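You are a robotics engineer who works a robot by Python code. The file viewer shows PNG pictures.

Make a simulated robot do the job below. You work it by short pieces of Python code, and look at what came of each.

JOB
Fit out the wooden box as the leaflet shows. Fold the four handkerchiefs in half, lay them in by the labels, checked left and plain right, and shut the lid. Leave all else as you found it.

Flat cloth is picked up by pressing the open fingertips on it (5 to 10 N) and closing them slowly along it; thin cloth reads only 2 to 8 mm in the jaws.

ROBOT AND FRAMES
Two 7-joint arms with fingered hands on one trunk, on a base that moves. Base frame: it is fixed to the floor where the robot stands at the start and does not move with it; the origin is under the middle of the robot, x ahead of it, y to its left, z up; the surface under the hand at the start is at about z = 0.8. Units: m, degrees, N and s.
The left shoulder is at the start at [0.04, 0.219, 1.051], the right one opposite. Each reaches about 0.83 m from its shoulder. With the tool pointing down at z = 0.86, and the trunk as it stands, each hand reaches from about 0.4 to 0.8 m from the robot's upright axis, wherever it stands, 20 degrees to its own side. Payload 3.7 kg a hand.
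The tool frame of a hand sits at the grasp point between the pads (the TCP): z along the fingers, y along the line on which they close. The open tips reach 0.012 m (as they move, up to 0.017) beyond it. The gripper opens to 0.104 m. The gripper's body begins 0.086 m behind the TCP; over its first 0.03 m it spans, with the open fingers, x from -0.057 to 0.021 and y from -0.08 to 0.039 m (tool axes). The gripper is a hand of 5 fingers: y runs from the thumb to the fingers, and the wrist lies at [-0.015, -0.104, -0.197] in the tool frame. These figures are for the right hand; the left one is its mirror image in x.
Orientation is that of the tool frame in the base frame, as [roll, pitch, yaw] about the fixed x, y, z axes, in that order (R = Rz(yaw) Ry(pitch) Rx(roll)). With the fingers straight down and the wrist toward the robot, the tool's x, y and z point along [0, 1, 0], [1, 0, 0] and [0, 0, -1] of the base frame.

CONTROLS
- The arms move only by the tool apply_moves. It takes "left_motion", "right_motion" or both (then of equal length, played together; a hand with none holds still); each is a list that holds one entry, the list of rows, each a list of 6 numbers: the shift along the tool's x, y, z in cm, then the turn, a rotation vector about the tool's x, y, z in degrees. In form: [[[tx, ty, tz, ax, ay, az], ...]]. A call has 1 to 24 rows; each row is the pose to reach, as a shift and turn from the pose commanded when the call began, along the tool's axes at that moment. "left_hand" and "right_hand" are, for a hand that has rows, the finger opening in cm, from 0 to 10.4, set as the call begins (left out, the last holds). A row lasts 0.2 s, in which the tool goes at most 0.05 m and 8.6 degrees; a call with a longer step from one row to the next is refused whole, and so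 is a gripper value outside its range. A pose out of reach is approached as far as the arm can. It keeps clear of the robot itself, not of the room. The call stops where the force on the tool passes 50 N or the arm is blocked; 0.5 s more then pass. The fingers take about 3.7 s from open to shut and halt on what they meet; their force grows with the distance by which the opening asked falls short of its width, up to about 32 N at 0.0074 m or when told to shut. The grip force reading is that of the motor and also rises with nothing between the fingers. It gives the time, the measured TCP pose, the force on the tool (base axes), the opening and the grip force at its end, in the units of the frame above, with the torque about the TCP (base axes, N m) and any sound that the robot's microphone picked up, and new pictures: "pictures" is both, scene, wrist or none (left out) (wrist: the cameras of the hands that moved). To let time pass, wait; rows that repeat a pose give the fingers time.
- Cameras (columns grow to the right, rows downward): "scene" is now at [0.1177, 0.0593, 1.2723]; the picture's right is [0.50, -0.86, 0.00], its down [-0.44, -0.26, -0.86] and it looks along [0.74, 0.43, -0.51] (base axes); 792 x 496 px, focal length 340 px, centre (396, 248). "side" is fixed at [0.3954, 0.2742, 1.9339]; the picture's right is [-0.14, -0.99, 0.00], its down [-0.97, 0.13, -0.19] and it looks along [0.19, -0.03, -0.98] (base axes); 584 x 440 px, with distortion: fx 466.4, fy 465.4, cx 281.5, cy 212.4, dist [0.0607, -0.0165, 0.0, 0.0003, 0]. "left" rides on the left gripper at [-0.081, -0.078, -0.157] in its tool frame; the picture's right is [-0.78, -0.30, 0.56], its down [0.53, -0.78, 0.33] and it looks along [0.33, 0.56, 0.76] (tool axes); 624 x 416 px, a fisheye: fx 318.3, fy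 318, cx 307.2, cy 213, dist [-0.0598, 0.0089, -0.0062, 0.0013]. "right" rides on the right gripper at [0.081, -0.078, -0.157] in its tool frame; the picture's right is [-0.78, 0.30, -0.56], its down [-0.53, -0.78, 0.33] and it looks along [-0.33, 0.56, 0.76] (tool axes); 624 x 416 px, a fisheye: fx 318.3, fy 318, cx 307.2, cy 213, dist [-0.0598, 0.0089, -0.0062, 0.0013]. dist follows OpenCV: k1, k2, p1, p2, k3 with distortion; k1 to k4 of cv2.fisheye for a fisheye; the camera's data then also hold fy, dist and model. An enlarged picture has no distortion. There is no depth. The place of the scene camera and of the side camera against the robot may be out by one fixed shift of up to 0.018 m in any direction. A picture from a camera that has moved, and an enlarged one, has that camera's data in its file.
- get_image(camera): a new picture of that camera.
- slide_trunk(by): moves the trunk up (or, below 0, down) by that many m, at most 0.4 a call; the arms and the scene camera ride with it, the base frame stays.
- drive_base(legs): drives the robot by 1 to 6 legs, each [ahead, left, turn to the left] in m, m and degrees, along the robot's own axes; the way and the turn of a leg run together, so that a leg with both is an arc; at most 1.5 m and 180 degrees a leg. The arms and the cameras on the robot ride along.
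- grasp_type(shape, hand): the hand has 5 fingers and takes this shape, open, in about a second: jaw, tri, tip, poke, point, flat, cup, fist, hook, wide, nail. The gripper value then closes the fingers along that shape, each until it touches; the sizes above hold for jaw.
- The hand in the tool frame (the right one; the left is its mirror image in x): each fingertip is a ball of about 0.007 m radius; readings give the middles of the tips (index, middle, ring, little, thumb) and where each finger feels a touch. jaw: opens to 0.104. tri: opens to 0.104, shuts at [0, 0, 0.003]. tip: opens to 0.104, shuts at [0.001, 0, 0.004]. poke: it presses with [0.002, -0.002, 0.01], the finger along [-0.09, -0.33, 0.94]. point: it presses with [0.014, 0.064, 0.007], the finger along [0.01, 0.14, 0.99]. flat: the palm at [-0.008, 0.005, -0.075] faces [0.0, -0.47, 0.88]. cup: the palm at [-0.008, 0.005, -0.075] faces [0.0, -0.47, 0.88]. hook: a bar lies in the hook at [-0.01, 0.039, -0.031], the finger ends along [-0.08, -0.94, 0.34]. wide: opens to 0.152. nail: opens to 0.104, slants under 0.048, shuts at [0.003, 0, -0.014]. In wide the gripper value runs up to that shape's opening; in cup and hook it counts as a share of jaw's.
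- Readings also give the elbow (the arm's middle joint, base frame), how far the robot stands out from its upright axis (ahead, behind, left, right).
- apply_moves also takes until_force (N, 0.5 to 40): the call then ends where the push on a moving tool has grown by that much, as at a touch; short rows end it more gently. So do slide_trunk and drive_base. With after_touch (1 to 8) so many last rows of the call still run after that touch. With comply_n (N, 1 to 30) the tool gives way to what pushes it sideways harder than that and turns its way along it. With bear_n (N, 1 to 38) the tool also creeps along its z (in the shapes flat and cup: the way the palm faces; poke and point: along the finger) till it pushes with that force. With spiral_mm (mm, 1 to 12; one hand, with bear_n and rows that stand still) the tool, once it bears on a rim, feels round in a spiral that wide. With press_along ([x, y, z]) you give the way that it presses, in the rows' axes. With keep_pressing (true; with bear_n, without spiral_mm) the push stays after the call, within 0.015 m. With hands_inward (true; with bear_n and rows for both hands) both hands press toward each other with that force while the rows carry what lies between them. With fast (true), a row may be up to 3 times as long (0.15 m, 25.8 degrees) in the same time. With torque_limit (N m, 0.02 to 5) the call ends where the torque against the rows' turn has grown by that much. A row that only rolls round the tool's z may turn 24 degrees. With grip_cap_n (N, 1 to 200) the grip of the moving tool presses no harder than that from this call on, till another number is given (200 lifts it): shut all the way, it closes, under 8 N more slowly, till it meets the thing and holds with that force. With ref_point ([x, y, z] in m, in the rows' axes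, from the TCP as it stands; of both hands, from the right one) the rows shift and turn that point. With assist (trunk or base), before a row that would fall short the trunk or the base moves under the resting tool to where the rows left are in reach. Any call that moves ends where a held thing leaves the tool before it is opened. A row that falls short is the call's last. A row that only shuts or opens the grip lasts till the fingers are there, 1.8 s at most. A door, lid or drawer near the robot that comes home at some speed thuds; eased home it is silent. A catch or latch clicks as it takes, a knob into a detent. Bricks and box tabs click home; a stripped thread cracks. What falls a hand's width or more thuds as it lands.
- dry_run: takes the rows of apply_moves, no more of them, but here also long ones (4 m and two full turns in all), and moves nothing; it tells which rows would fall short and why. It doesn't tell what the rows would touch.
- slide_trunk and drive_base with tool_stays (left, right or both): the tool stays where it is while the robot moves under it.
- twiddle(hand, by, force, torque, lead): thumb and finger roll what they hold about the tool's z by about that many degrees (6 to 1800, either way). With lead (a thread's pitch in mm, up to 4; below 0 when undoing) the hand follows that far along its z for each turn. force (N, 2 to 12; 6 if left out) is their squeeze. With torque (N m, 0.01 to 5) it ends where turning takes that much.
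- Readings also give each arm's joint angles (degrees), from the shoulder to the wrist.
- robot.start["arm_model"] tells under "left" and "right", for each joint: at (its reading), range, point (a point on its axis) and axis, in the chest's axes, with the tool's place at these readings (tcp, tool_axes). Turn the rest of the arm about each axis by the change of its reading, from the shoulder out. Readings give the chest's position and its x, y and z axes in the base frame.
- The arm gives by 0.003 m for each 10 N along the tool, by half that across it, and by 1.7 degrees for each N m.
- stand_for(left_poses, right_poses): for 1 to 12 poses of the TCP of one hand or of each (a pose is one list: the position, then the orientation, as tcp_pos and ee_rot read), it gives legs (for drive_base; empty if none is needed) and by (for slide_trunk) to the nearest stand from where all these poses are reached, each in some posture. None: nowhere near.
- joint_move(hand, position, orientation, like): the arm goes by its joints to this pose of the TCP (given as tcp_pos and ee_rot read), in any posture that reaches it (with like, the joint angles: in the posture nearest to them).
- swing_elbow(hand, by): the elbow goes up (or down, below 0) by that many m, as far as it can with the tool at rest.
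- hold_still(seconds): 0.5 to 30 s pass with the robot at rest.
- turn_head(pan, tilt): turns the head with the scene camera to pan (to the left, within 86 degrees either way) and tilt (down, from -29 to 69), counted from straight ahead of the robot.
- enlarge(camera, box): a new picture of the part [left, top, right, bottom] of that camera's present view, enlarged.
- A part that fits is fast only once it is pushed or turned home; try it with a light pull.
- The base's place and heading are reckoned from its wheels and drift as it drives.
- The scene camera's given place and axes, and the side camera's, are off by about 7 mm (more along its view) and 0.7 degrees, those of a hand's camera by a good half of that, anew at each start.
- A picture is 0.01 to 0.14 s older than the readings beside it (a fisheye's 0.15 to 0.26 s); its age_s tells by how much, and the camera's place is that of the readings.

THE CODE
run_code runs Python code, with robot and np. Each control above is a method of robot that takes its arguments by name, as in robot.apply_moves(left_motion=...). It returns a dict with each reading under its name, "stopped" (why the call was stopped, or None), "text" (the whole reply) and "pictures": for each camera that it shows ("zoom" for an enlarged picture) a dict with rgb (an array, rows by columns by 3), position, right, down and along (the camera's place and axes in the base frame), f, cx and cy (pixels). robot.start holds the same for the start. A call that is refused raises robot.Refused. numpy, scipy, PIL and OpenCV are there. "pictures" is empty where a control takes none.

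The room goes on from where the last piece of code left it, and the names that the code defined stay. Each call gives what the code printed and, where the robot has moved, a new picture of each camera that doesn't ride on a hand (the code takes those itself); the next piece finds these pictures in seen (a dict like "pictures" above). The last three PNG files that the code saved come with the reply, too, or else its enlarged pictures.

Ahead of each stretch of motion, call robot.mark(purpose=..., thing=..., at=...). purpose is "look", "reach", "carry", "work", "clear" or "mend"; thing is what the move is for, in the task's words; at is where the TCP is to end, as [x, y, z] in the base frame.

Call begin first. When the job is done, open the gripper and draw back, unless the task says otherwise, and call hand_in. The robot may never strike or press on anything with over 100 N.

Request:
begin()

```text
The code runs in /workdir/runs/start0.
time_s: 0.0
left_tcp_pos: [0.3451, 0.4773, 1.26]
left_ee_rot: [179.6, -0.3, 90.0]
left_force: [0.0, 0.0, 0.0]
left_wrist_torque: [0.0, 0.0, 0.0]
left_width: 0.1036
left_gripper_force: 0.0
left_shape: jaw
left_fingertips: [[-0.0054, 0.0579, 0.0028], [0.0114, 0.0587, 0.004], [0.0277, 0.0601, -0.0005], [0.0425, 0.0574, -0.0191], [-0.0001, -0.0586, 0.0017]]
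left_joint angles: [7.4, 127.2, 29.1, 68.6, 121.4, -95.5, -1.3]
left_elbow: [0.0319, 0.4661, 1.251]
right_tcp_pos: [0.4274, 0.0101, 1.2663]
right_ee_rot: [-179.6, 0.3, 90.0]
right_force: [0.0, 0.0, 0.0]
right_wrist_torque: [0.0, 0.0, 0.0]
right_width: 0.1036
right_gripper_force: 0.1
right_shape: jaw
right_fingertips: [[0.0061, 0.0584, 0.003], [-0.0104, 0.0597, 0.0032], [-0.0281, 0.0593, 0.0001], [-0.0429, 0.0575, -0.0185], [0.0, -0.0594, 0.0021]]
right_joint angles: [143.4, 6.4, -86.0, 61.4, -77.9, 103.0, -123.1]
right_elbow: [0.2278, -0.2349, 1.3068]
trunk travel left (down, up): [-0.288, 0.183]
robot x, y, heading: [-0.001, 0.0006, -0.1]
stands out: [0.5, 0.4, 0.55, 0.3]
chest position: [0.0003, 0.0019, 1.0504]
chest axes: [[1.0, 0.0, -0.0003], [0.0, 1.0, -0.002], [0.0003, 0.002, 1.0]]
head pan, tilt: [30.2, 30.8]
at 0 s; pictures: scene, side
```

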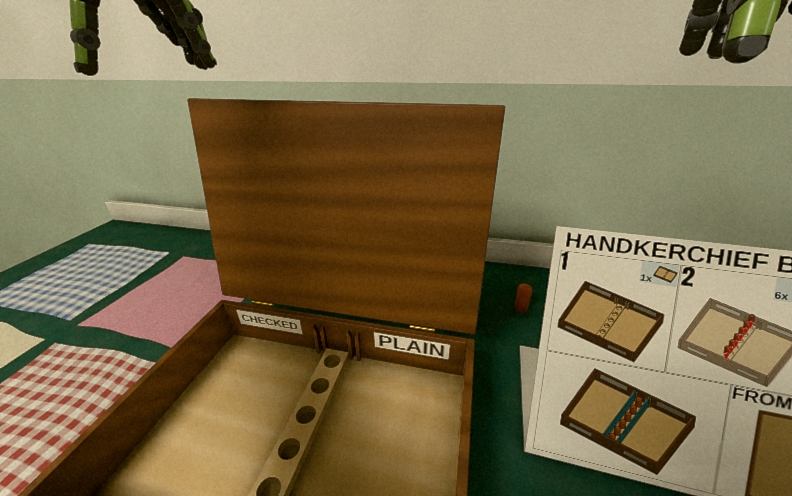

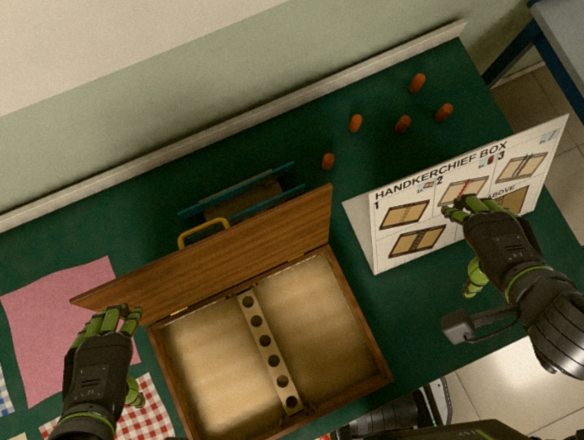

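```python
from PIL import Image
import cv2
print(robot.start.keys())
print(robot.start['arm_model'])
def sv(p,name):
    Image.fromarray(np.asarray(p['rgb']).astype(np.uint8)).save(name)
r=robot.enlarge('side',[340,100,584,290]); sv(r['pictures']['zoom'],'a.png'); print({k:v for k,v in r['pictures']['zoom'].items() if k!='rgb'}, r['pictures']['zoom']['rgb'].shape)
r=robot.enlarge('scene',[520,215,792,496]); sv(r['pictures']['zoom'],'b.png')
r=robot.enlarge('side',[160,40,470,270]); sv(r['pictures']['zoom'],'c.png')
```

```text
dict_keys(['stopped', 'text', 'time_s', 'left_tcp_pos', 'left_ee_rot', 'left_force', 'left_wrist_torque', 'left_width', 'left_gripper_force', 'left_shape', 'left_fingertips', 'left_joint angles', 'left_elbow', 'right_tcp_pos', 'right_ee_rot', 'right_force', 'right_wrist_torque', 'right_width', 'right_gripper_force', 'right_shape', 'right_fingertips', 'right_joint angles', 'right_elbow', 'trunk travel left (down, up)', 'robot x, y, heading', 'stands out', 'chest position', 'chest axes', 'head pan, tilt', 'pictures', 'arm_model'])
{'left': {'at': [7.43, 127.17, 29.06, 68.63, 121.45, -95.47, -1.27], 'range': [[-66.0, 170.0], [-23.0, 147.0], [-147.0, 147.0], [2.0, 144.0], [-164.0, 164.0], [-115.0, 115.0], [-172.0, 172.0]], 'point': [[0.0397, 0.1485, 0.0009], [0.0397, 0.217, 0.001], [0.0322, 0.2927, 0.0582], [0.0312, 0.4635, 0.2015], [0.0923, 0.4819, 0.2729], [0.238, 0.485, 0.4086], [0.2715, 0.4855, 0.3649]], 'axis': [[0.0, -1.0, -0.002], [0.9916, -0.0003, 0.1297], [0.0784, -0.7956, -0.6007], [0.572, 0.5294, -0.6266], [-0.7318, -0.0157, -0.6813], [0.0177, -0.9998, 0.004], [-0.6084, -0.0076, 0.7936]], 'slides': [False, False, False, False, False, False, False], 'tcp': [0.3441, 0.4719, 0.2121], 'tool_axes': [[-0.0001, 1.0, 0.0095], [1.0, 0.0001, 0.0082],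 [0.0082, 0.0095, -0.9999]]}, 'right': {'at': [143.44, 6.4, -86.03, 61.44, -77.93, 103.03, -123.07], 'range': [[-66.0, 170.0], [-23.0, 147.0], [-147.0, 147.0], [2.0, 144.0], [-164.0, 164.0], [-115.0, 115.0], [-172.0, 172.0]], 'point': [[0.0397, -0.1528, 0.0003], [0.0397, -0.2213, 0.0002], [0.096, -0.232, 0.0761], [0.2276, -0.2373, 0.256], [0.2653, -0.1723, 0.3154], [0.3234, -0.0097, 0.4146], [0.3563, -0.0098, 0.3704]], 'axis': [[0.0, -1.0, -0.002], [0.8034, 0.0012, -0.5955], [0.5918, -0.1131, 0.7981], [-0.806, -0.07, 0.5877], [0.2922, 0.8164, 0.4981], [-0.6719, 0.5459, -0.5006], [0.5972, -0.0006, -0.8021]], 'slides': [False, False, False, False, False, False, False], 'tcp': [0.4268, 0.0051, 0.2167], 'tool_axes': [[0.0006, 1.0, -0.0003], [1.0, -0.0006, -0.0058], [-0.0058, -0.0003, -1.0]]}}
Traceback (most recent call last):
  File "code1", line 7, in <module>
    r=robot.enlarge('side',[340,100,584,290]); sv(r['pictures']['zoom'],'a.png'); print({k:v for k,v in r['pictures']['zoom'].items() if k!='rgb'}, r['pictures']['zoom']['rgb'].shape)
TypeError: Robot.__getattr__.<locals>.call() takes 0 positional arguments but 2 were given
at 0 s; pictures: none, as the robot has not moved
```

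```python
def zoom(cam,box,name):
    r=robot.enlarge(camera=cam,box=box); p=r['pictures']['zoom']; sv(p,name); return p
p=zoom('side',[340,100,584,290],'a.png'); print({k:v for k,v in p.items() if k!='rgb'}, p['rgb'].shape)
zoom('scene',[520,215,792,496],'b.png')
zoom('side',[160,40,470,270],'c.png')
S0=robot.start['pictures']
for k in S0: print(k,{a:v for a,v in S0[k].items() if a!='rgb'})
```

```text
{'position': array([0.3954, 0.2742, 1.9339]), 'right': array([-0.1361, -0.9907,  0.    ]), 'down': array([-0.973 ,  0.1337, -0.1882]), 'along': array([ 0.1865, -0.0256, -0.9821]), 'f': 1089.0, 'cx': -112.6, 'cy': 261.7, 'age_s': 0.046} (443, 584, 3)
scene {'position': array([0.1177, 0.0593, 1.2723]), 'right': array([ 0.5031, -0.8642,  0.0016]), 'down': array([-0.4431, -0.2596, -0.8581]), 'along': array([ 0.742 ,  0.431 , -0.5135]), 'f': 339.5, 'cx': 396.0, 'cy': 248.0, 'age_s': 0.023}
right {'position': array([0.3511, 0.0926, 1.4231]), 'right': array([ 0.2991, -0.7739,  0.5583]), 'down': array([-0.78  , -0.5353, -0.3243]), 'along': array([ 0.5498, -0.3384, -0.7637]), 'f': 318.3, 'cx': 307.2, 'cy': 213.0, 'fy': 318.0, 'dist': array([-0.0598,  0.0089, -0.0062,  0.0013]), 'model': 'fisheye', 'age_s': 0.195}
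left {'position': array([0.2661, 0.3947, 1.417 ]), 'right': array([-0.2925, -0.7731, -0.5627]), 'down': array([-0.7742,  0.5368, -0.3352]), 'along': array([ 0.5613,  0.3377, -0.7557]), 'f': 318.3, 'cx': 307.2, 'cy': 213.0, 'fy': 318.0, 'dist': array([-0.0598,  0.0089, -0.0062,  0.0013]), 'model': 'fisheye', 'age_s': 0.197}
side {'position': array([0.3954, 0.2742, 1.9339]), 'right': array([-0.1361, -0.9907,  0.    ]), 'down': array([-0.973 ,  0.1337, -0.1882]), 'along': array([ 0.1865, -0.0256, -0.9821]), 'f': 466.4, 'cx': 281.5, 'cy': 212.4, 'fy': 465.4, 'dist': array([ 0.0607, -0.0165,  0.    ,  0.0003,  0.    ]), 'model': 'radial', 'age_s': 0.046}
at 0 s; pictures: a.png, b.png, c.png
```

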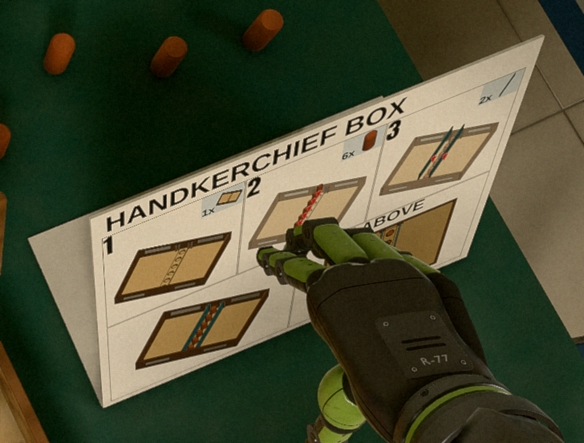

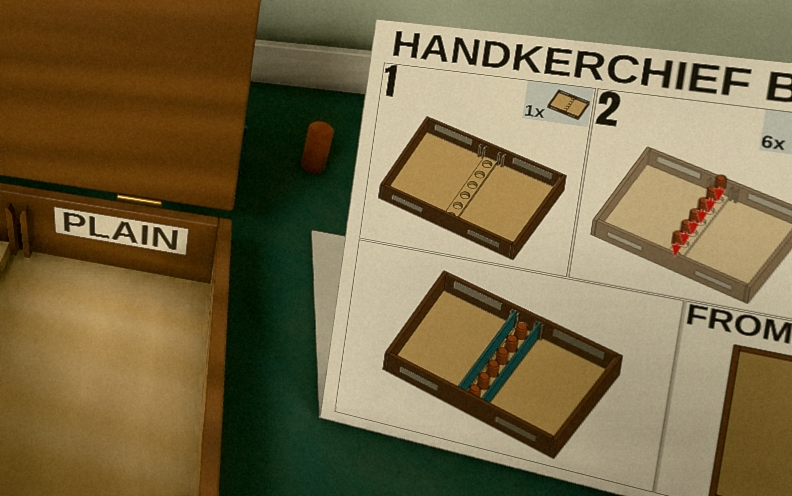

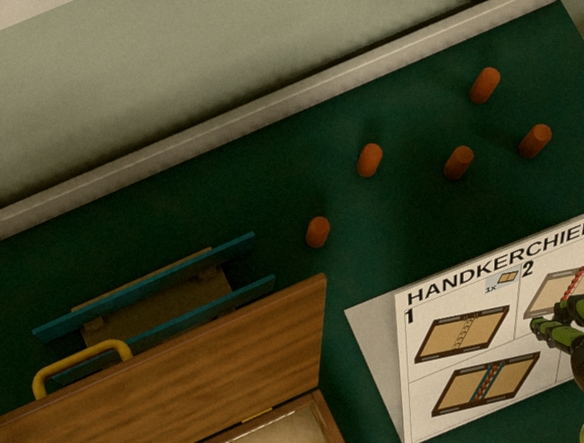

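```python
for c in ['left','right']:
    p=robot.get_image(camera=c)['pictures'][c]; 
    Image.fromarray(p['rgb']).resize((1248,832),Image.LANCZOS).save(c+'.png')
Image.fromarray(S0['side']['rgb']).resize((1168,880),Image.LANCZOS).save('side.png')
```

```text
at 0 s; pictures: left.png, right.png, side.png
```

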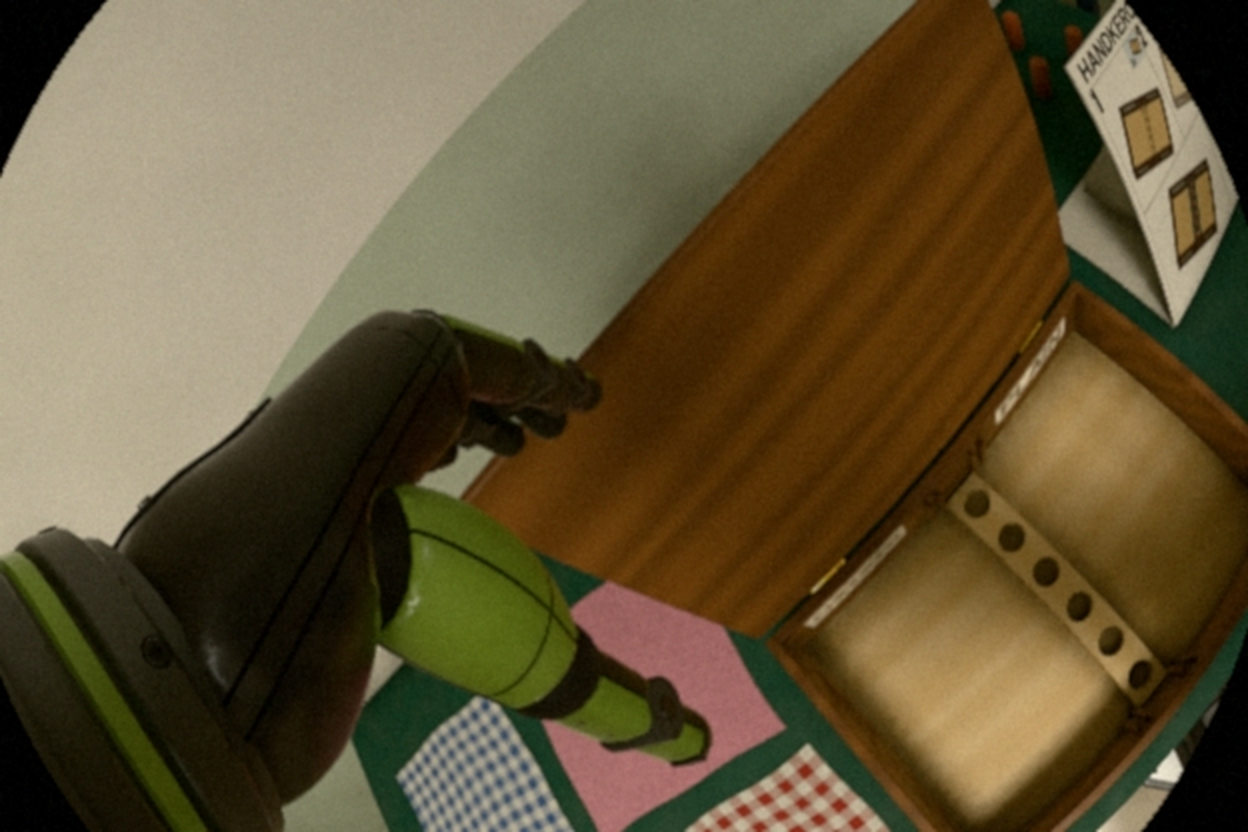

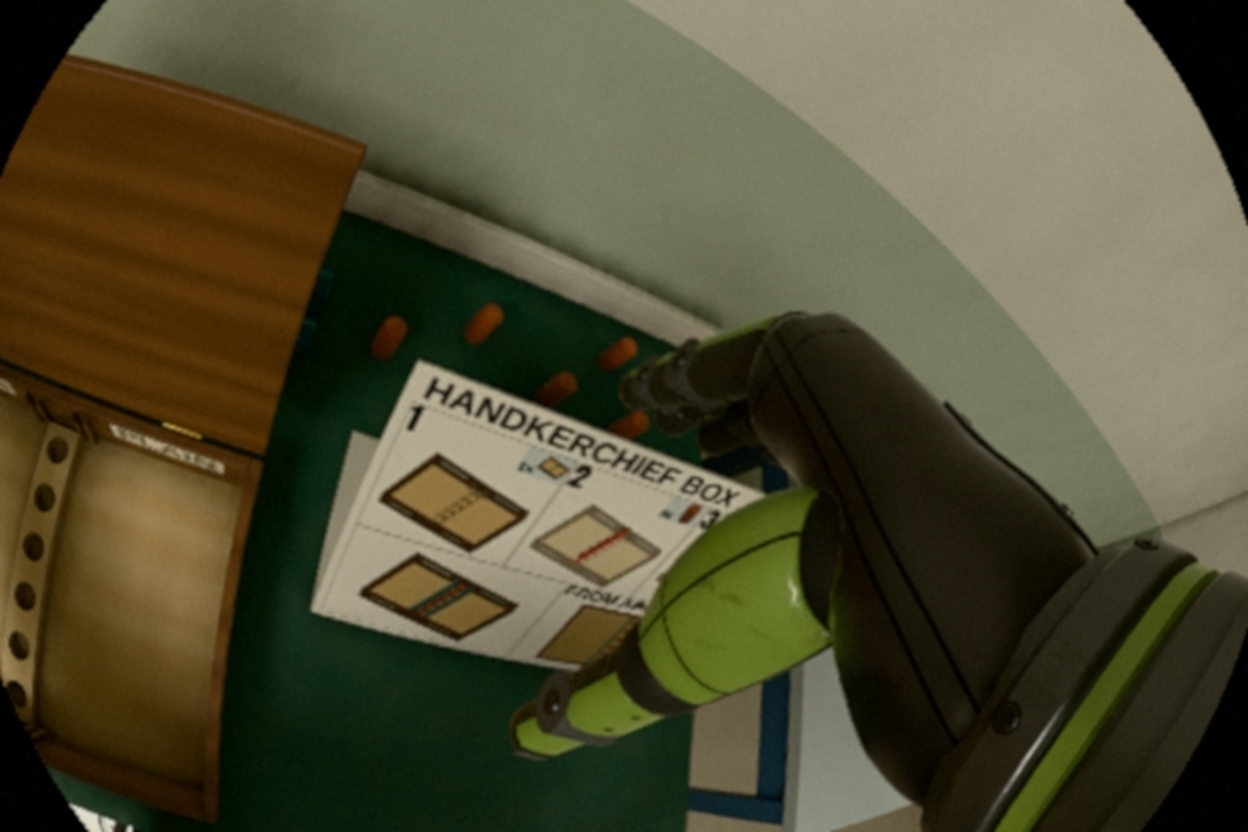

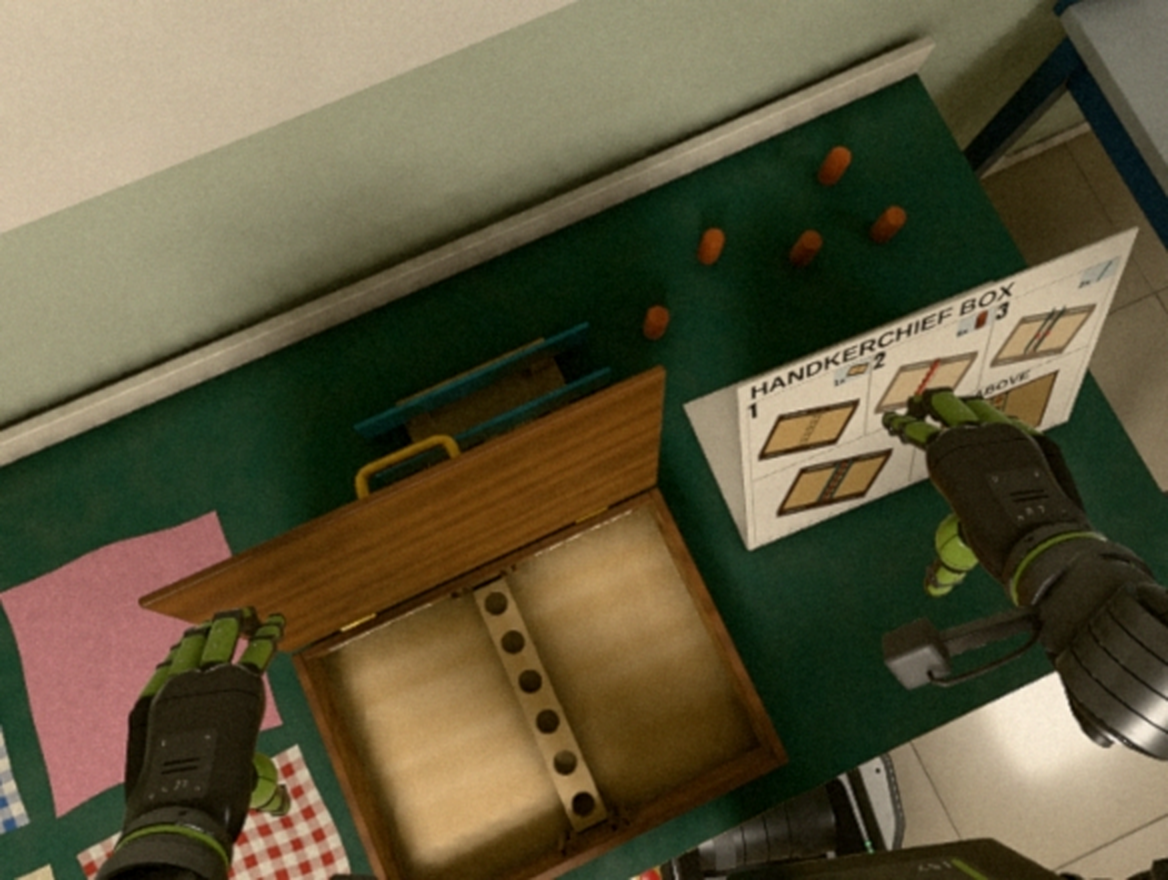

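```python
from scipy.spatial.transform import Rotation as Rot
np.set_printoptions(precision=4,suppress=True,linewidth=160)
def KD(p):
    return np.array([[p['f'],0,p['cx']],[0,p.get('fy',p['f']),p['cy']],[0,0,1.]])
def ray(p,u,v):
    m=p.get('model')
    pt=np.array([[[u,v]]],float)
    if m=='fisheye': xy=cv2.fisheye.undistortPoints(pt,KD(p),np.array(p['dist'],float))[0,0]
    elif m=='radial': xy=cv2.undistortPoints(pt,KD(p),np.array(p['dist'],float))[0,0]
    else: xy=np.array([(u-p['cx'])/p['f'],(v-p['cy'])/p.get('fy',p['f'])])
    d=np.array(p['right'])*xy[0]+np.array(p['down'])*xy[1]+np.array(p['along'])
    return np.array(p['position'],float),d/np.linalg.norm(d)
def proj(p,P):
    P=np.atleast_2d(np.array(P,float))-np.array(p['position'])
    C=np.stack([P@np.array(p['right']),P@np.array(p['down']),P@np.array(p['along'])],1)
    m=p.get('model')
    if m=='fisheye':
        r=np.hypot(C[:,0],C[:,1]); th=np.arctan2(r,C[:,2]); k=p['dist']
        td=th*(1+k[0]*th**2+k[1]*th**4+k[2]*th**6+k[3]*th**8)
        xy=C[:,:2]*(td/np.maximum(r,1e-9))[:,None]
        return np.stack([xy[:,0]*p['f']+p['cx'],xy[:,1]*p['fy']+p['cy']],1)
    if m=='radial':
        return cv2.projectPoints(C,np.zeros(3),np.zeros(3),KD(p),np.array(p['dist'],float))[0][:,0]
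    return np.stack([C[:,0]/C[:,2]*p['f']+p['cx'],C[:,1]/C[:,2]*p.get('fy',p['f'])+p['cy']],1)
def onz(p,u,v,z):
    o,d=ray(p,u,v); return o+d*(z-o[2])/d[2]
def tri(*obs):
    A=np.zeros((3,3));b=np.zeros(3);rs=[]
    for p,u,v in obs:
        o,d=ray(p,u,v); M=np.eye(3)-np.outer(d,d); A+=M;b+=M@o; rs.append((o,M))
    X=np.linalg.solve(A,b)
    return X,np.array([np.linalg.norm(M@(X-o)) for o,M in rs])
sc,sd,L0,R0=S0['scene'],S0['side'],S0['left'],S0['right']
print('hole1',tri((sc,332,361),(sd,248,301.5),(L0,488.5,251.5),(R0,29,225)))
print('hole2',tri((sc,320,386),(sd,256.5,321),(L0,505.5,268.5),(R0,22,249)))
print('hole3',tri((sc,306,414),(sd,265,340.5),(L0,523,285.5),(R0,16.5,273)))
print('hole4',tri((sc,289,448),(sd,273.5,360.5),(L0,539.5,303),(R0,12.5,298)))
print('hole6',tri((sd,291.5,401.5),(L0,570,337.5),(R0,8,348)))
print('lid TR',tri((sc,504,105),(sd,332.5,184),(R0,183,74)))
print('lid TL',tri((sc,188,99),(sd,70,301)))
print('box BR',tri((sc,474,338),(sd,328,245),(R0,131,229),(L0,537,141)))
print('box BL',tri((sc,222,301),(sd,146,327),(L0,384,321)))
print('box FR',tri((sd,393.5,381),(R0,108,410)))
print('peg1 top',tri((sc,525,287),(sd,329,157),(R0,197,163)))
print('leaf TL',tri((sc,556,227),(sd,369,192),(R0,209,180)))
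print('leaf BL',tri((sc,525,451),(sd,375,274),(R0,155,305)))
print('leaf back L',tri((sc,520,346),(sd,342,202),(R0,175,216)))
print('pink corner',tri((sc,183,257),(sd,108,256),(L0,304,291)))
print('red corner',tri((sc,160,363),(sd,150,372),(L0,404,372)))
for n,(u,v) in dict(p1=(326,166),p2=(354,128),p3=(400,128),p4=(414,88),p5=(440,117),tabBR=(459,37),tabR=(560,228),tabF=(530,335),tabF2=(320,436),tabB=(0,234),d1L=(178,215),d1R=(293,163),d2R=(305,186)).items():
    print(n,onz(sd,u,v,0.8))
```

```text
hole1 (array([0.4009, 0.3484, 0.8185]), array([0.0011, 0.0069, 0.0046, 0.004 ]))
hole2 (array([0.354 , 0.3348, 0.8177]), array([0.0019, 0.0067, 0.004 , 0.0045]))
hole3 (array([0.3077, 0.3205, 0.819 ]), array([0.0021, 0.0073, 0.0049, 0.0039]))
hole4 (array([0.261 , 0.3066, 0.8181]), array([0.002 , 0.0078, 0.0053, 0.0035]))
hole6 (array([0.1682, 0.2786, 0.825 ]), array([0.0095, 0.0059, 0.0036]))
lid TR (array([0.5646, 0.1675, 1.2068]), array([0.0034, 0.0037, 0.0058]))
lid TL (array([0.4375, 0.5959, 1.2022]), array([0.0053, 0.0053]))
box BR (array([0.5015, 0.1482, 0.8852]), array([0.0042, 0.0066, 0.0019, 0.0063]))
box BL (array([0.3783, 0.577 , 0.8668]), array([0.003 , 0.0048, 0.0043]))
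box FR (array([0.1968, 0.0577, 0.8786]), array([0.0036, 0.0036]))
peg1 top (array([0.7154, 0.1126, 0.8533]), array([0.0054, 0.0047, 0.0081]))
leaf TL (array([0.5733, 0.0791, 1.061 ]), array([0.0035, 0.0046, 0.0067]))
leaf BL (array([0.4254, 0.0401, 0.7967]), array([0.0054, 0.0053, 0.0073]))
leaf back L (array([0.6119, 0.0899, 0.7964]), array([0.0065, 0.0055, 0.009 ]))
pink corner (array([0.4738, 0.6708, 0.9194]), array([0.0863, 0.0801, 0.0137]))
red corner (array([0.2696, 0.5976, 0.8054]), array([0.0138, 0.0123, 0.0026]))
p1 [0.7137 0.1173 0.8   ]
p2 [0.8035 0.0312 0.8   ]
p3 [ 0.7871 -0.0845  0.8   ]
p4 [ 0.8892 -0.1393  0.8   ]
p5 [ 0.8018 -0.1899  0.8   ]
tabBR [ 1.0125 -0.2805  0.8   ]
tabR [ 0.4812 -0.4159  0.8   ]
tabF [ 0.2456 -0.2857  0.8   ]
tabF2 [0.0927 0.2289 0.8   ]
tabB [0.6504 0.9236 0.8   ]
d1L [0.639  0.4984 0.8   ]
d1R [0.7329 0.1986 0.8   ]
d2R [0.6695 0.1772 0.8   ]
at 0 s; pictures: none, as the robot has not moved
```

```python
robot.mark(purpose="look",thing="leaflet",at=[0.4274,0.0101,1.2663])
r=robot.turn_head(pan=-25,tilt=30); print(r['text'])
S1=r['pictures']['scene']
```

```text
time_s: 1.6
left_tcp_pos: [0.3451, 0.4772, 1.2598]
left_ee_rot: [179.6, -0.2, 90.0]
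left_force: [0.0, 0.1, 0.0]
left_wrist_torque: [-0.01, -0.01, 0.0]
left_width: 0.1036
left_gripper_force: 0.0
left_shape: jaw
left_fingertips: [[-0.0054, 0.0579, 0.0028], [0.0114, 0.0587, 0.004], [0.0277, 0.0601, -0.0005], [0.0425, 0.0574, -0.0191], [-0.0001, -0.0586, 0.0017]]
left_joint angles: [7.4, 127.1, 29.1, 68.6, 121.5, -95.5, -1.3]
left_elbow: [0.0319, 0.4661, 1.251]
right_tcp_pos: [0.4275, 0.0101, 1.2667]
right_ee_rot: [-179.6, 0.3, 90.0]
right_force: [0.0, 0.0, 0.0]
right_wrist_torque: [0.0, 0.0, 0.0]
right_width: 0.1036
right_gripper_force: 0.0
right_shape: jaw
right_fingertips: [[0.0061, 0.0584, 0.003], [-0.0104, 0.0597, 0.0032], [-0.0281, 0.0593, 0.0001], [-0.0429, 0.0575, -0.0185], [0.0, -0.0594, 0.0021]]
right_joint angles: [143.5, 6.3, -86.0, 61.3, -77.9, 103.1, -123.2]
right_elbow: [0.2279, -0.2342, 1.307]
trunk travel left (down, up): [-0.288, 0.183]
robot x, y, heading: [-0.001, 0.0006, -0.1]
stands out: [0.5, 0.4, 0.55, 0.3]
chest position: [0.0003, 0.0019, 1.0504]
chest axes: [[1.0, 0.0, -0.0003], [0.0, 1.0, -0.002], [0.0003, 0.002, 1.0]]
head pan, tilt: [-24.9, 30.1]
at 2 s; pictures: scene, side
```

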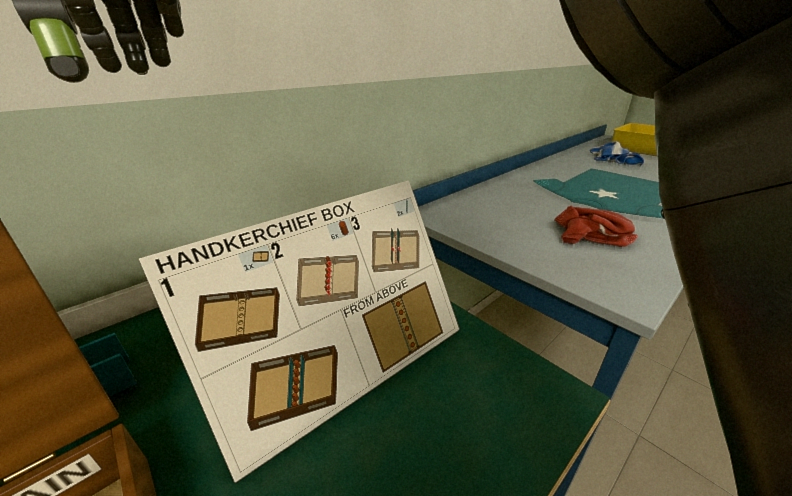

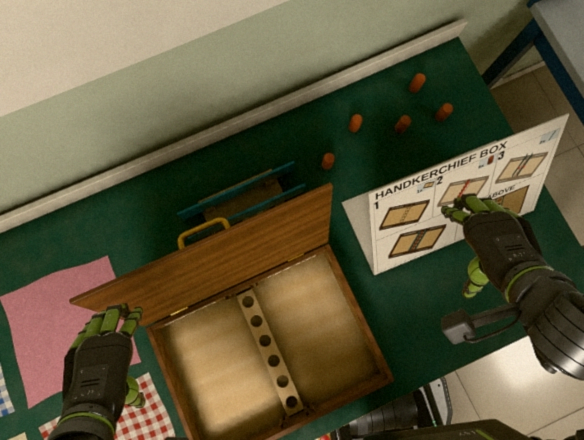

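```python
zoom('scene',[270,175,465,300],'a.png')
zoom('scene',[320,260,480,385],'b.png')
zoom('scene',[170,270,370,440],'c.png')
```

```text
at 2 s; pictures: a.png, b.png, c.png
```

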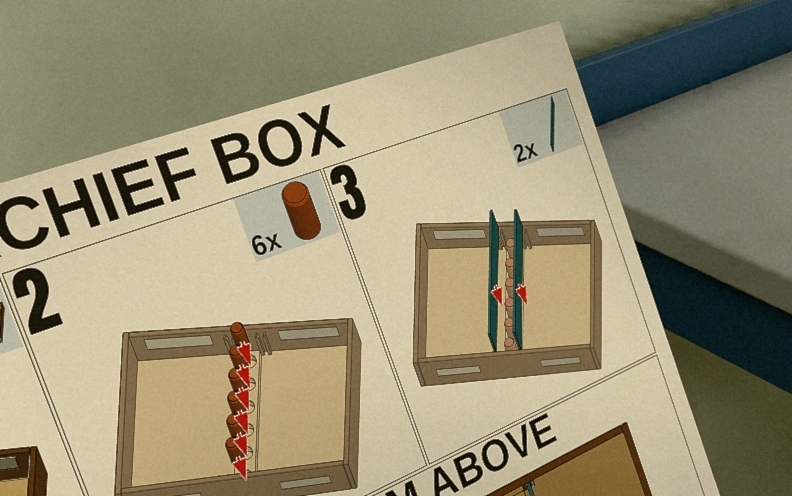

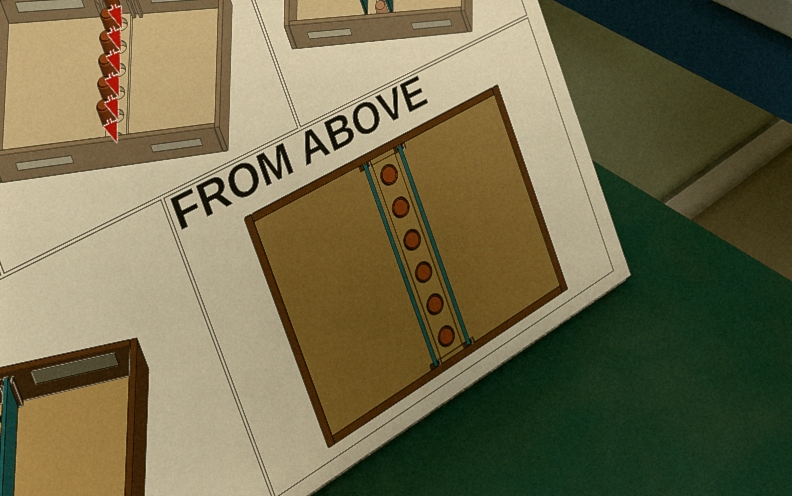

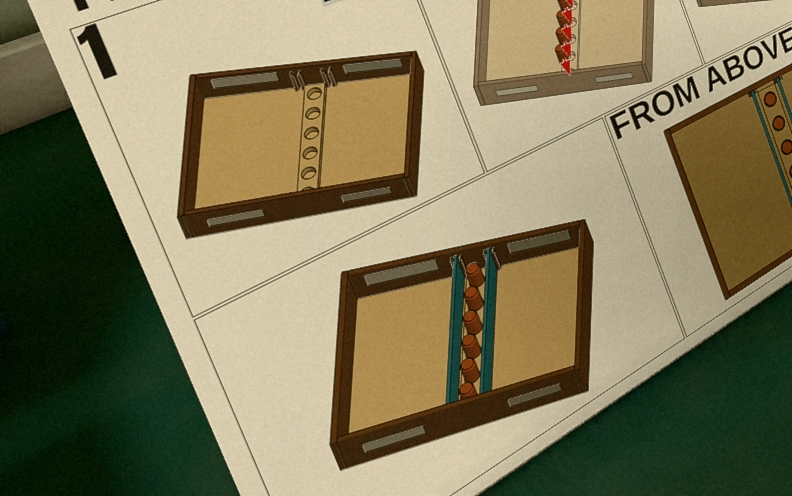

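```python
def zoomb(cam,box,name,g=0.6):
    r=robot.enlarge(camera=cam,box=box); p=r['pictures']['zoom']
    im=(255*(p['rgb']/255.)**g).astype(np.uint8); Image.fromarray(im).save(name); return p
Z1=zoomb('side',[165,140,345,275],'a.png')
Z2=zoomb('side',[305,55,485,195],'b.png')
Z3=zoomb('scene',[40,290,200,450],'c.png')
```

```text
at 2 s; pictures: a.png, b.png, c.png
```

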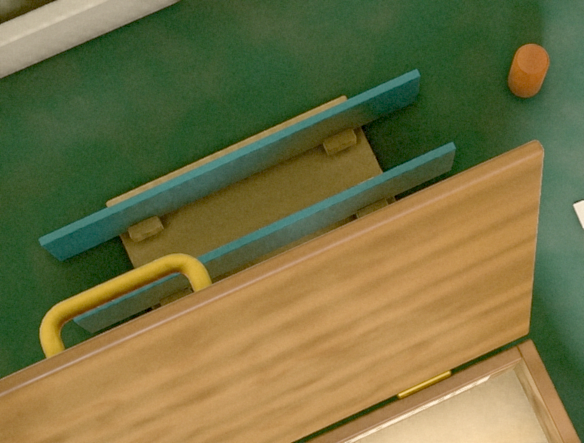

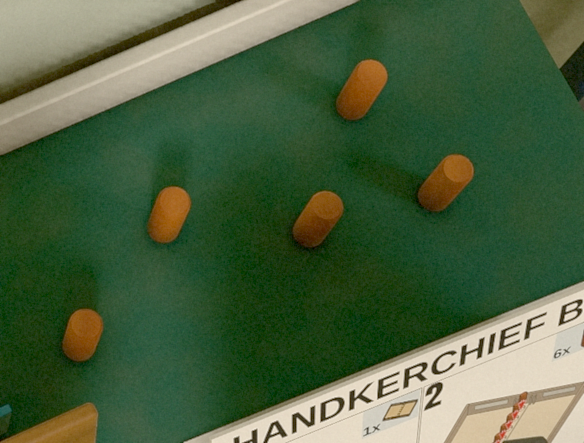

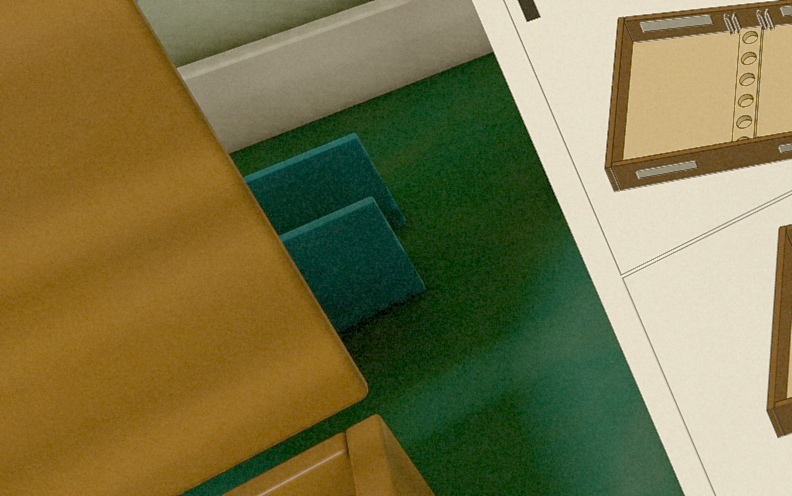

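```python
TH=np.radians(16.4)
Tm=np.array([[np.cos(TH),-np.sin(TH),0],[np.sin(TH),np.cos(TH),0],[0,0,1]])  # table->base
def T(P): return np.array(P,float)@Tm      # base->table
def B(P): return np.array(P,float)@Tm.T    # table->base
print({a:v for a,v in S1.items() if a!='rgb'})
print('d far TR',T(tri((Z1,417,70),(Z3,354,134))[0]),'d near TR',T(tri((Z1,452,143),(Z3,373,198))[0]))
for n,(u,v) in dict(fR=(418,72),fL=(40,241),nR=(453,145),nL=(75,320)).items(): print(n,T(onz(Z1,u,v,0.872)))
for n,(u,v) in dict(p1=(86,322),p2=(175,200),p3=(326,205),p4=(370,74),p5=(456,168)).items(): print(n,T(onz(Z2,u,v,0.858)))
print('leaf TR',T(tri((sd,568,114),(S1,410,181))[0]),'TL',T(tri((sd,369,192),(S1,139,257),(sc,556,227))[0]),'BL',T(tri((sd,375,274),(S1,237,482))[0]),'BR',T(tri((sd,533,213),(S1,459,331))[0]))
print('table FR',T(onz(S1,610,402,0.8)),T(onz(S1,553,495,0.8)),T(onz(S1,452,303,0.8)))
print('other table',T(tri((sd,530,8),(S1,425,222))[0]), T(onz(S1,650,333,0.8)),T(onz(S1,680,285,0.8)))
for z in (0.1,0.2,0.3): print('base corner',onz(sd,445,378,z),onz(sd,452,420,z),onz(sd,340,440,z))
def pose(Pt,Rt): return list(B(Pt))+list(Rot.from_matrix(Tm@Rt).as_euler('xyz',degrees=True))
RD=np.array([[0,1,0],[1,0,0],[0,0,-1.]]).T
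def Rtool(yaw=0,pitch=0,roll=0):
    # yaw about vertical (left +), pitch: fingers swing toward +y tool(+), roll about tool y
    return Rot.from_euler('z',yaw,degrees=True).as_matrix()@RD@Rot.from_euler('x',-pitch,degrees=True).as_matrix()@Rot.from_euler('y',roll,degrees=True).as_matrix()
for P in ([0.81,-0.38,0.85],[0.72,-0.1,0.85]):
  for pit in (0,-28):
    r=robot.stand_for(right_poses=[pose(P,Rtool(0,pit))]); print(P,pit,r['text'])
```

```text
{'position': array([ 0.123, -0.045,  1.274]), 'right': array([-0.4208, -0.9072,  0.0019]), 'down': array([-0.4547,  0.209 , -0.8658]), 'along': array([ 0.785 , -0.3652, -0.5004]), 'f': 339.5, 'cx': 396.0, 'cy': 248.0, 'age_s': 0.024}
d far TR [ 0.7455 -0.0055  0.8586] d near TR [ 0.685  -0.0066  0.8571]
fR [ 0.742  -0.0091  0.872 ]
fL [0.7385 0.2884 0.872 ]
nR [ 0.6818 -0.0095  0.872 ]
nL [0.6757 0.287  0.872 ]
p1 [ 0.7212 -0.0927  0.858 ]
p2 [ 0.7816 -0.197   0.858 ]
p3 [ 0.7303 -0.3011  0.858 ]
p4 [ 0.8129 -0.382   0.858 ]
p5 [ 0.716  -0.4065  0.858 ]
leaf TR [ 0.5581 -0.5085  1.0593] TL [ 0.575  -0.0834  1.0611] BL [ 0.4226 -0.0799  0.779 ] BR [ 0.4009 -0.5033  0.791 ]
table FR [ 0.1387 -0.5543  0.8   ] [ 0.1348 -0.3634  0.8   ] [ 0.4606 -0.5536  0.8   ]
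other table [ 0.9049 -0.8733  0.7145] [ 0.1463 -0.7745  0.8   ] [ 0.1507 -1.0087  0.8   ]
base corner [ 0.042  -0.2877  0.1   ] [-0.102  -0.2817  0.1   ] [-0.1166  0.1313  0.1   ]
base corner [ 0.0613 -0.257   0.2   ] [-0.0748 -0.2514  0.2   ] [-0.0887  0.1391  0.2   ]
base corner [ 0.0805 -0.2264  0.3   ] [-0.0477 -0.2211  0.3   ] [-0.0608  0.1469  0.3   ]
[0.81, -0.38, 0.85] 0 legs: [[0.225, -0.075, 0.0], [0.0, 0.0, 15.0]]
by: 0.1
[0.81, -0.38, 0.85] -28 legs: [[0.225, -0.15, 0.0], [0.0, 0.0, 30.0]]
by: 0.1
[0.72, -0.1, 0.85] 0 legs: [[0.075, 0.0, 0.0], [0.0, 0.0, 30.0]]
by: 0.0
[0.72, -0.1, 0.85] -28 legs: [[0.15, 0.075, 0.0], [0.0, 0.0, 30.0]]
by: 0.1
at 2 s; pictures: scene, side
```

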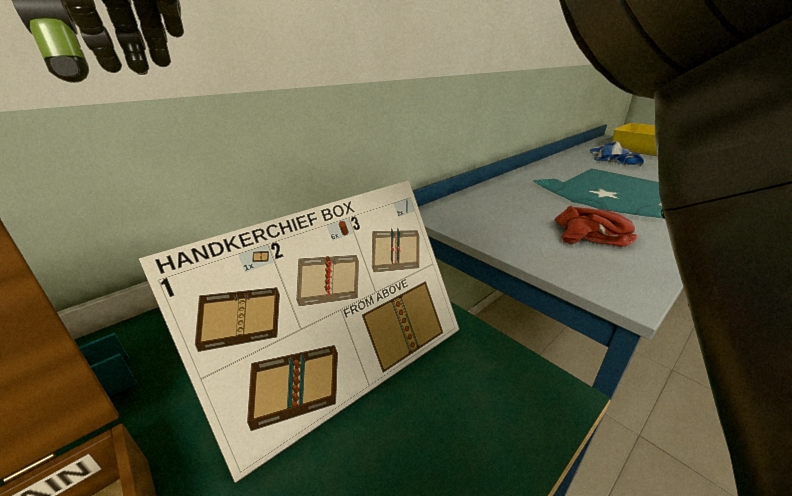

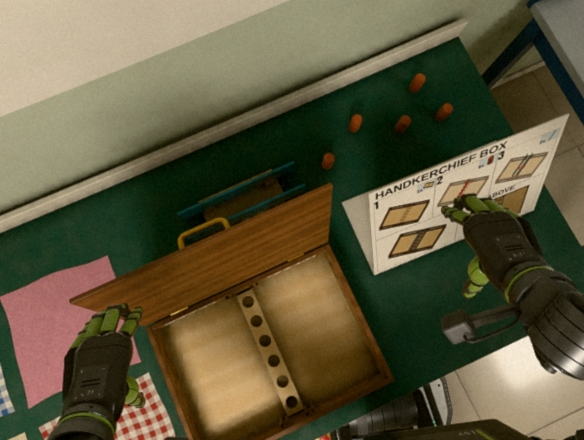

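```python
Z4=zoomb('side',[300,320,584,440],'a.png')
Z5=zoomb('side',[195,265,305,348],'b.png')
Z6=zoomb('side',[240,357,350,440],'c.png')
```

```text
at 2 s; pictures: a.png, b.png, c.png
```

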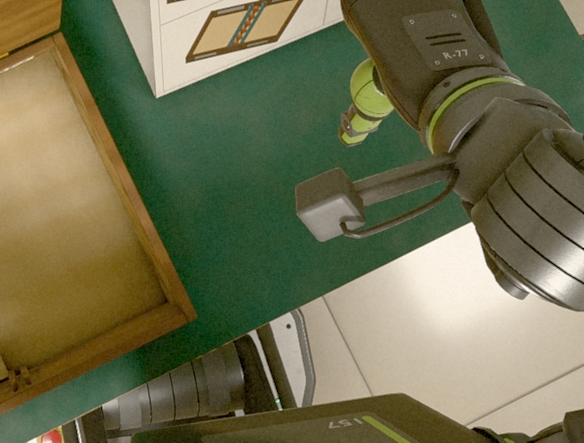

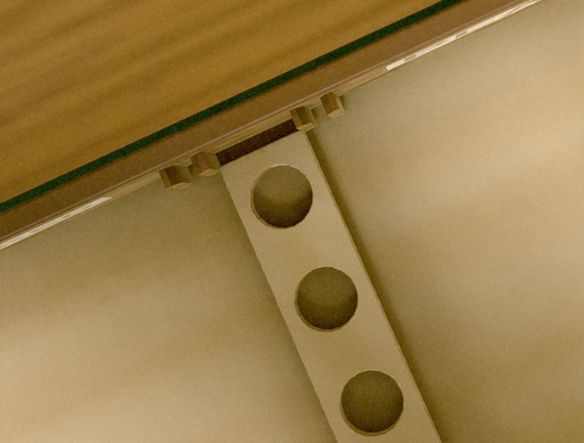

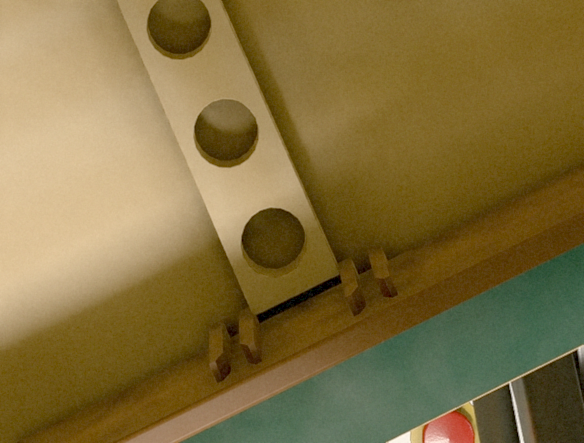

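```python
from scipy.optimize import least_squares, minimize
AM=robot.start['arm_model']
def rod(a,t):
    K=np.array([[0,-a[2],a[1]],[a[2],0,-a[0]],[-a[1],a[0],0]]); return np.eye(3)+np.sin(t)*K+(1-np.cos(t))*K@K
MD={}
for h in AM:
    m=AM[h]; ax=np.array(m['axis']); ax/=np.linalg.norm(ax,axis=1)[:,None]
    MD[h]=dict(at=np.array(m['at']),pt=np.array(m['point']),ax=ax,tcp=np.array(m['tcp']),R=Rot.from_matrix(np.array(m['tool_axes']).T).as_matrix(),rng=np.array(m['range']))
def fk(h,q):
    m=MD[h]; R=np.eye(3); t=np.zeros(3); pts=[]
    for i in range(7):
        pts.append(R@m['pt'][i]+t)
        Ri=rod(m['ax'][i],np.radians(q[i]-m['at'][i]))
        t=t+R@(m['pt'][i]-Ri@m['pt'][i]); R=R@Ri
    return R@m['tcp']+t,R@m['R'],np.array(pts)
def chestT(st):  # st=(u,v,heading rel. table,z)
    return np.array([st[0],st[1],st[3]]),Rot.from_euler('z',st[2],degrees=True).as_matrix()
def fkT(h,q,st):
    p,R,pts=fk(h,q); c,C=chestT(st); return C@p+c,C@R,pts@C.T+c
def rectd(P,o,e1,e2):
    d=P-o; a=np.clip(d@e1/(e1@e1),0,1); b=np.clip(d@e2/(e2@e2),0,1)
    return np.linalg.norm(d-a[:,None]*e1-b[:,None]*e2,axis=1)
def obst(lid=101):
    a=np.radians(lid)
    return {'leaf':(np.array([0.42,-0.08,0.8]),np.array([-0.018,-0.425,0]),np.array([0.155,0,0.262])),
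     'lid':(np.array([0.528,0.0,0.885]),np.array([0,0.447,0]),0.325*np.array([-np.cos(a),0,np.sin(a)])),
     'wall':(np.array([0.92,-2,0.]),np.array([0,4,0]),np.array([0,0,2.5]))}
def spheres(h,p,R,pts):
    s=1 if h=='right' else -1
    S=[];r=[]
    for f in np.linspace(0,1,6): S.append(pts[1]*(1-f)+pts[3]*f); r.append(0.06)
    for f in np.linspace(0.1,1,9): S.append(pts[3]*(1-f)+pts[5]*f); r.append(0.05)
    for o,rr in (([-0.015,-0.07,-0.15],0.04),([-0.017,-0.03,-0.105],0.042),([-0.017,0.01,-0.07],0.04),([0.081,-0.078,-0.157],0.027),([0,-0.035,-0.05],0.02)):
        S.append(p+R@(np.array(o)*[s,1,1])); r.append(rr)
    return np.array(S),np.array(r)
def clear(h,q,st,lid=101):
    p,R,pts=fkT(h,q,st); S,r=spheres(h,p,R,pts)
    return {k:(rectd(S,*o)-r).min() for k,o in obst(lid).items()}
def ik(h,P,R,st,q0,lid=101,marg=0.05,free_yaw=False,wq=1e-4):
    m=MD[h]; q0=np.clip(q0,m['rng'][:,0]+4.1,m['rng'][:,1]-4.1)
    def f(q):
        p,Rq,pts=fkT(h,q,st); S,r=spheres(h,p,Rq,pts)
        e=[(p-P)*10]
        e.append((Rq[2]-R[2])*3 if free_yaw else Rot.from_matrix(Rq@R.T).as_rotvec()*3)
        for o in obst(lid).values(): e.append(np.minimum(rectd(S,*o)-r-marg,0)*0.7)
        e.append((q-q0)*wq)
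        return np.concatenate(e)
    s=least_squares(f,q0,bounds=(m['rng'][:,0]+4,m['rng'][:,1]-4),x_scale=50,max_nfev=60)
    p,Rq,pts=fkT(h,s.x,st)
    return s.x,np.linalg.norm(p-P),np.degrees(np.linalg.norm(s.fun[3:6])/3),clear(h,s.x,st,lid),Rq,pts
def yawof(R): return np.degrees(np.arctan2(R[1,1],R[0,1]))
PEG={1:(0.721,-0.093),2:(0.782,-0.197),3:(0.730,-0.301),4:(0.813,-0.382),5:(0.716,-0.4065)}
qr=MD['right']['at']
for hd,v0 in ((30,-0.15),(45,-0.15),(60,-0.2)):
  st=(0.0,v0,hd,1.225)
  for pit in (0,-15,-28):
    out=[]
    for k,(u,v) in PEG.items():
        q,e,ea,cl,Rq,pts=ik('right',np.array([u,v,0.845]),Rtool(0,pit),st,np.array([70,40,-60,40,0,30,0.]),free_yaw=True)
        out.append('%d: e%.3f a%.0f c%.3f y%.0f'%(k,e,ea,min(cl.values()),yawof(Rq)))
    print(hd,pit,' | '.join(out))
```

```text
30 0 1: e0.001 a0 c0.002 y65 | 2: e0.001 a0 c0.006 y33 | 3: e0.000 a0 c0.005 y63 | 4: e0.001 a0 c0.002 y6 | 5: e0.001 a0 c-0.003 y60
30 -15 1: e0.001 a0 c0.009 y38 | 2: e0.009 a1 c-0.004 y21 | 3: e0.000 a0 c0.022 y49 | 4: e0.024 a3 c-0.003 y4 | 5: e0.000 a0 c0.017 y51
30 -28 1: e0.021 a3 c-0.005 y33 | 2: e0.040 a5 c0.005 y22 | 3: e0.000 a0 c0.025 y-127 | 4: e0.054 a7 c0.008 y6 | 5: e0.000 a0 c0.025 y-149
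45 0 1: e0.000 a0 c0.028 y84 | 2: e0.000 a0 c0.029 y55 | 3: e0.000 a0 c0.023 y80 | 4: e0.000 a0 c0.020 y18 | 5: e0.000 a0 c0.008 y72
45 -15 1: e0.000 a0 c0.037 y82 | 2: e0.000 a0 c0.039 y39 | 3: e0.000 a0 c0.039 y89 | 4: e0.002 a0 c0.015 y1 | 5: e0.000 a0 c0.031 y83
45 -28 1: e0.000 a0 c0.034 y-121 | 2: e0.010 a1 c0.011 y20 | 3: e0.000 a0 c0.046 y169 | 4: e0.020 a3 c0.013 y-100 | 5: e0.000 a0 c0.039 y136
60 0 1: e0.000 a0 c0.043 y98 | 2: e0.000 a0 c0.044 y72 | 3: e0.000 a0 c0.037 y73 | 4: e0.000 a0 c0.040 y19 | 5: e0.000 a0 c0.033 y72
60 -15 1: e0.000 a0 c0.047 y121 | 2: e0.000 a0 c0.047 y79 | 3: e0.000 a0 c0.046 y148 | 4: e0.000 a0 c0.035 y21 | 5: e0.000 a0 c0.046 y97
60 -28 1: e0.000 a0 c0.047 y-163 | 2: e0.000 a0 c0.049 y-161 | 3: e0.000 a0 c0.046 y159 | 4: e0.004 a0 c0.010 y-109 | 5: e0.000 a0 c0.049 y177
at 2 s; pictures: none, as the robot has not moved
```

```python
robot.mark(purpose="reach",thing="pegs",at=[0.4274,0.0101,1.44])
r=robot.slide_trunk(by=0.175); print(r['text'])
robot.mark(purpose="look",thing="handkerchiefs and table edge",at=[0.4274,0.0101,1.44])
r=robot.turn_head(pan=65,tilt=58); S2=r['pictures']['scene']; print({a:v for a,v in S2.items() if a!='rgb'})
L1=robot.get_image(camera='left')['pictures']['left']; R1=robot.get_image(camera='right')['pictures']['right']
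def big(p,name,g=0.7,s=2):
    im=(255*(p['rgb']/255.)**g).astype(np.uint8); Image.fromarray(im).resize((im.shape[1]*s,im.shape[0]*s),Image.LANCZOS).save(name)
big(S2,'a.png');big(L1,'b.png');big(R1,'c.png')
```

```text
time_s: 4.3
left_tcp_pos: [0.3455, 0.4777, 1.4343]
left_ee_rot: [179.6, -0.2, 90.0]
left_force: [-0.2, -0.3, 0.0]
left_wrist_torque: [0.05, -0.03, 0.02]
left_width: 0.1036
left_gripper_force: 0.0
left_shape: jaw
left_fingertips: [[-0.0054, 0.0579, 0.0028], [0.0114, 0.0587, 0.004], [0.0277, 0.0601, -0.0005], [0.0425, 0.0574, -0.0191], [-0.0001, -0.0586, 0.0017]]
left_joint angles: [7.7, 127.0, 29.0, 68.8, 121.4, -95.5, -1.2]
left_elbow: [0.0309, 0.467, 1.4262]
right_tcp_pos: [0.4289, 0.0103, 1.4408]
right_ee_rot: [-179.6, 0.3, 90.0]
right_force: [0.0, 0.0, -0.1]
right_wrist_torque: [0.0, -0.02, 0.01]
right_width: 0.1036
right_gripper_force: 0.1
right_shape: jaw
right_fingertips: [[0.0061, 0.0584, 0.003], [-0.0104, 0.0597, 0.0032], [-0.0281, 0.0593, 0.0001], [-0.0429, 0.0575, -0.0185], [0.0, -0.0594, 0.0021]]
right_joint angles: [143.4, 6.5, -86.0, 61.7, -78.0, 103.1, -123.0]
right_elbow: [0.228, -0.2352, 1.4821]
trunk travel left (down, up): [-0.463, 0.008]
robot x, y, heading: [-0.001, 0.0006, -0.1]
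stands out: [0.5, 0.3, 0.55, 0.3]
chest position: [0.0017, 0.0025, 1.2257]
chest axes: [[1.0, 0.0, -0.0013], [0.0, 1.0, -0.0021], [0.0013, 0.0021, 1.0]]
head pan, tilt: [-24.9, 30.1]
{'position': array([0.0566, 0.0779, 1.4003]), 'right': array([ 0.9064, -0.4224, -0.0002]), 'down': array([-0.3591, -0.7703, -0.5269]), 'along': array([ 0.2224,  0.4776, -0.8499]), 'f': 339.5, 'cx': 396.0, 'cy': 248.0, 'age_s': 0.038}
at 6 s; pictures: scene, side, a.png, b.png, c.png
```

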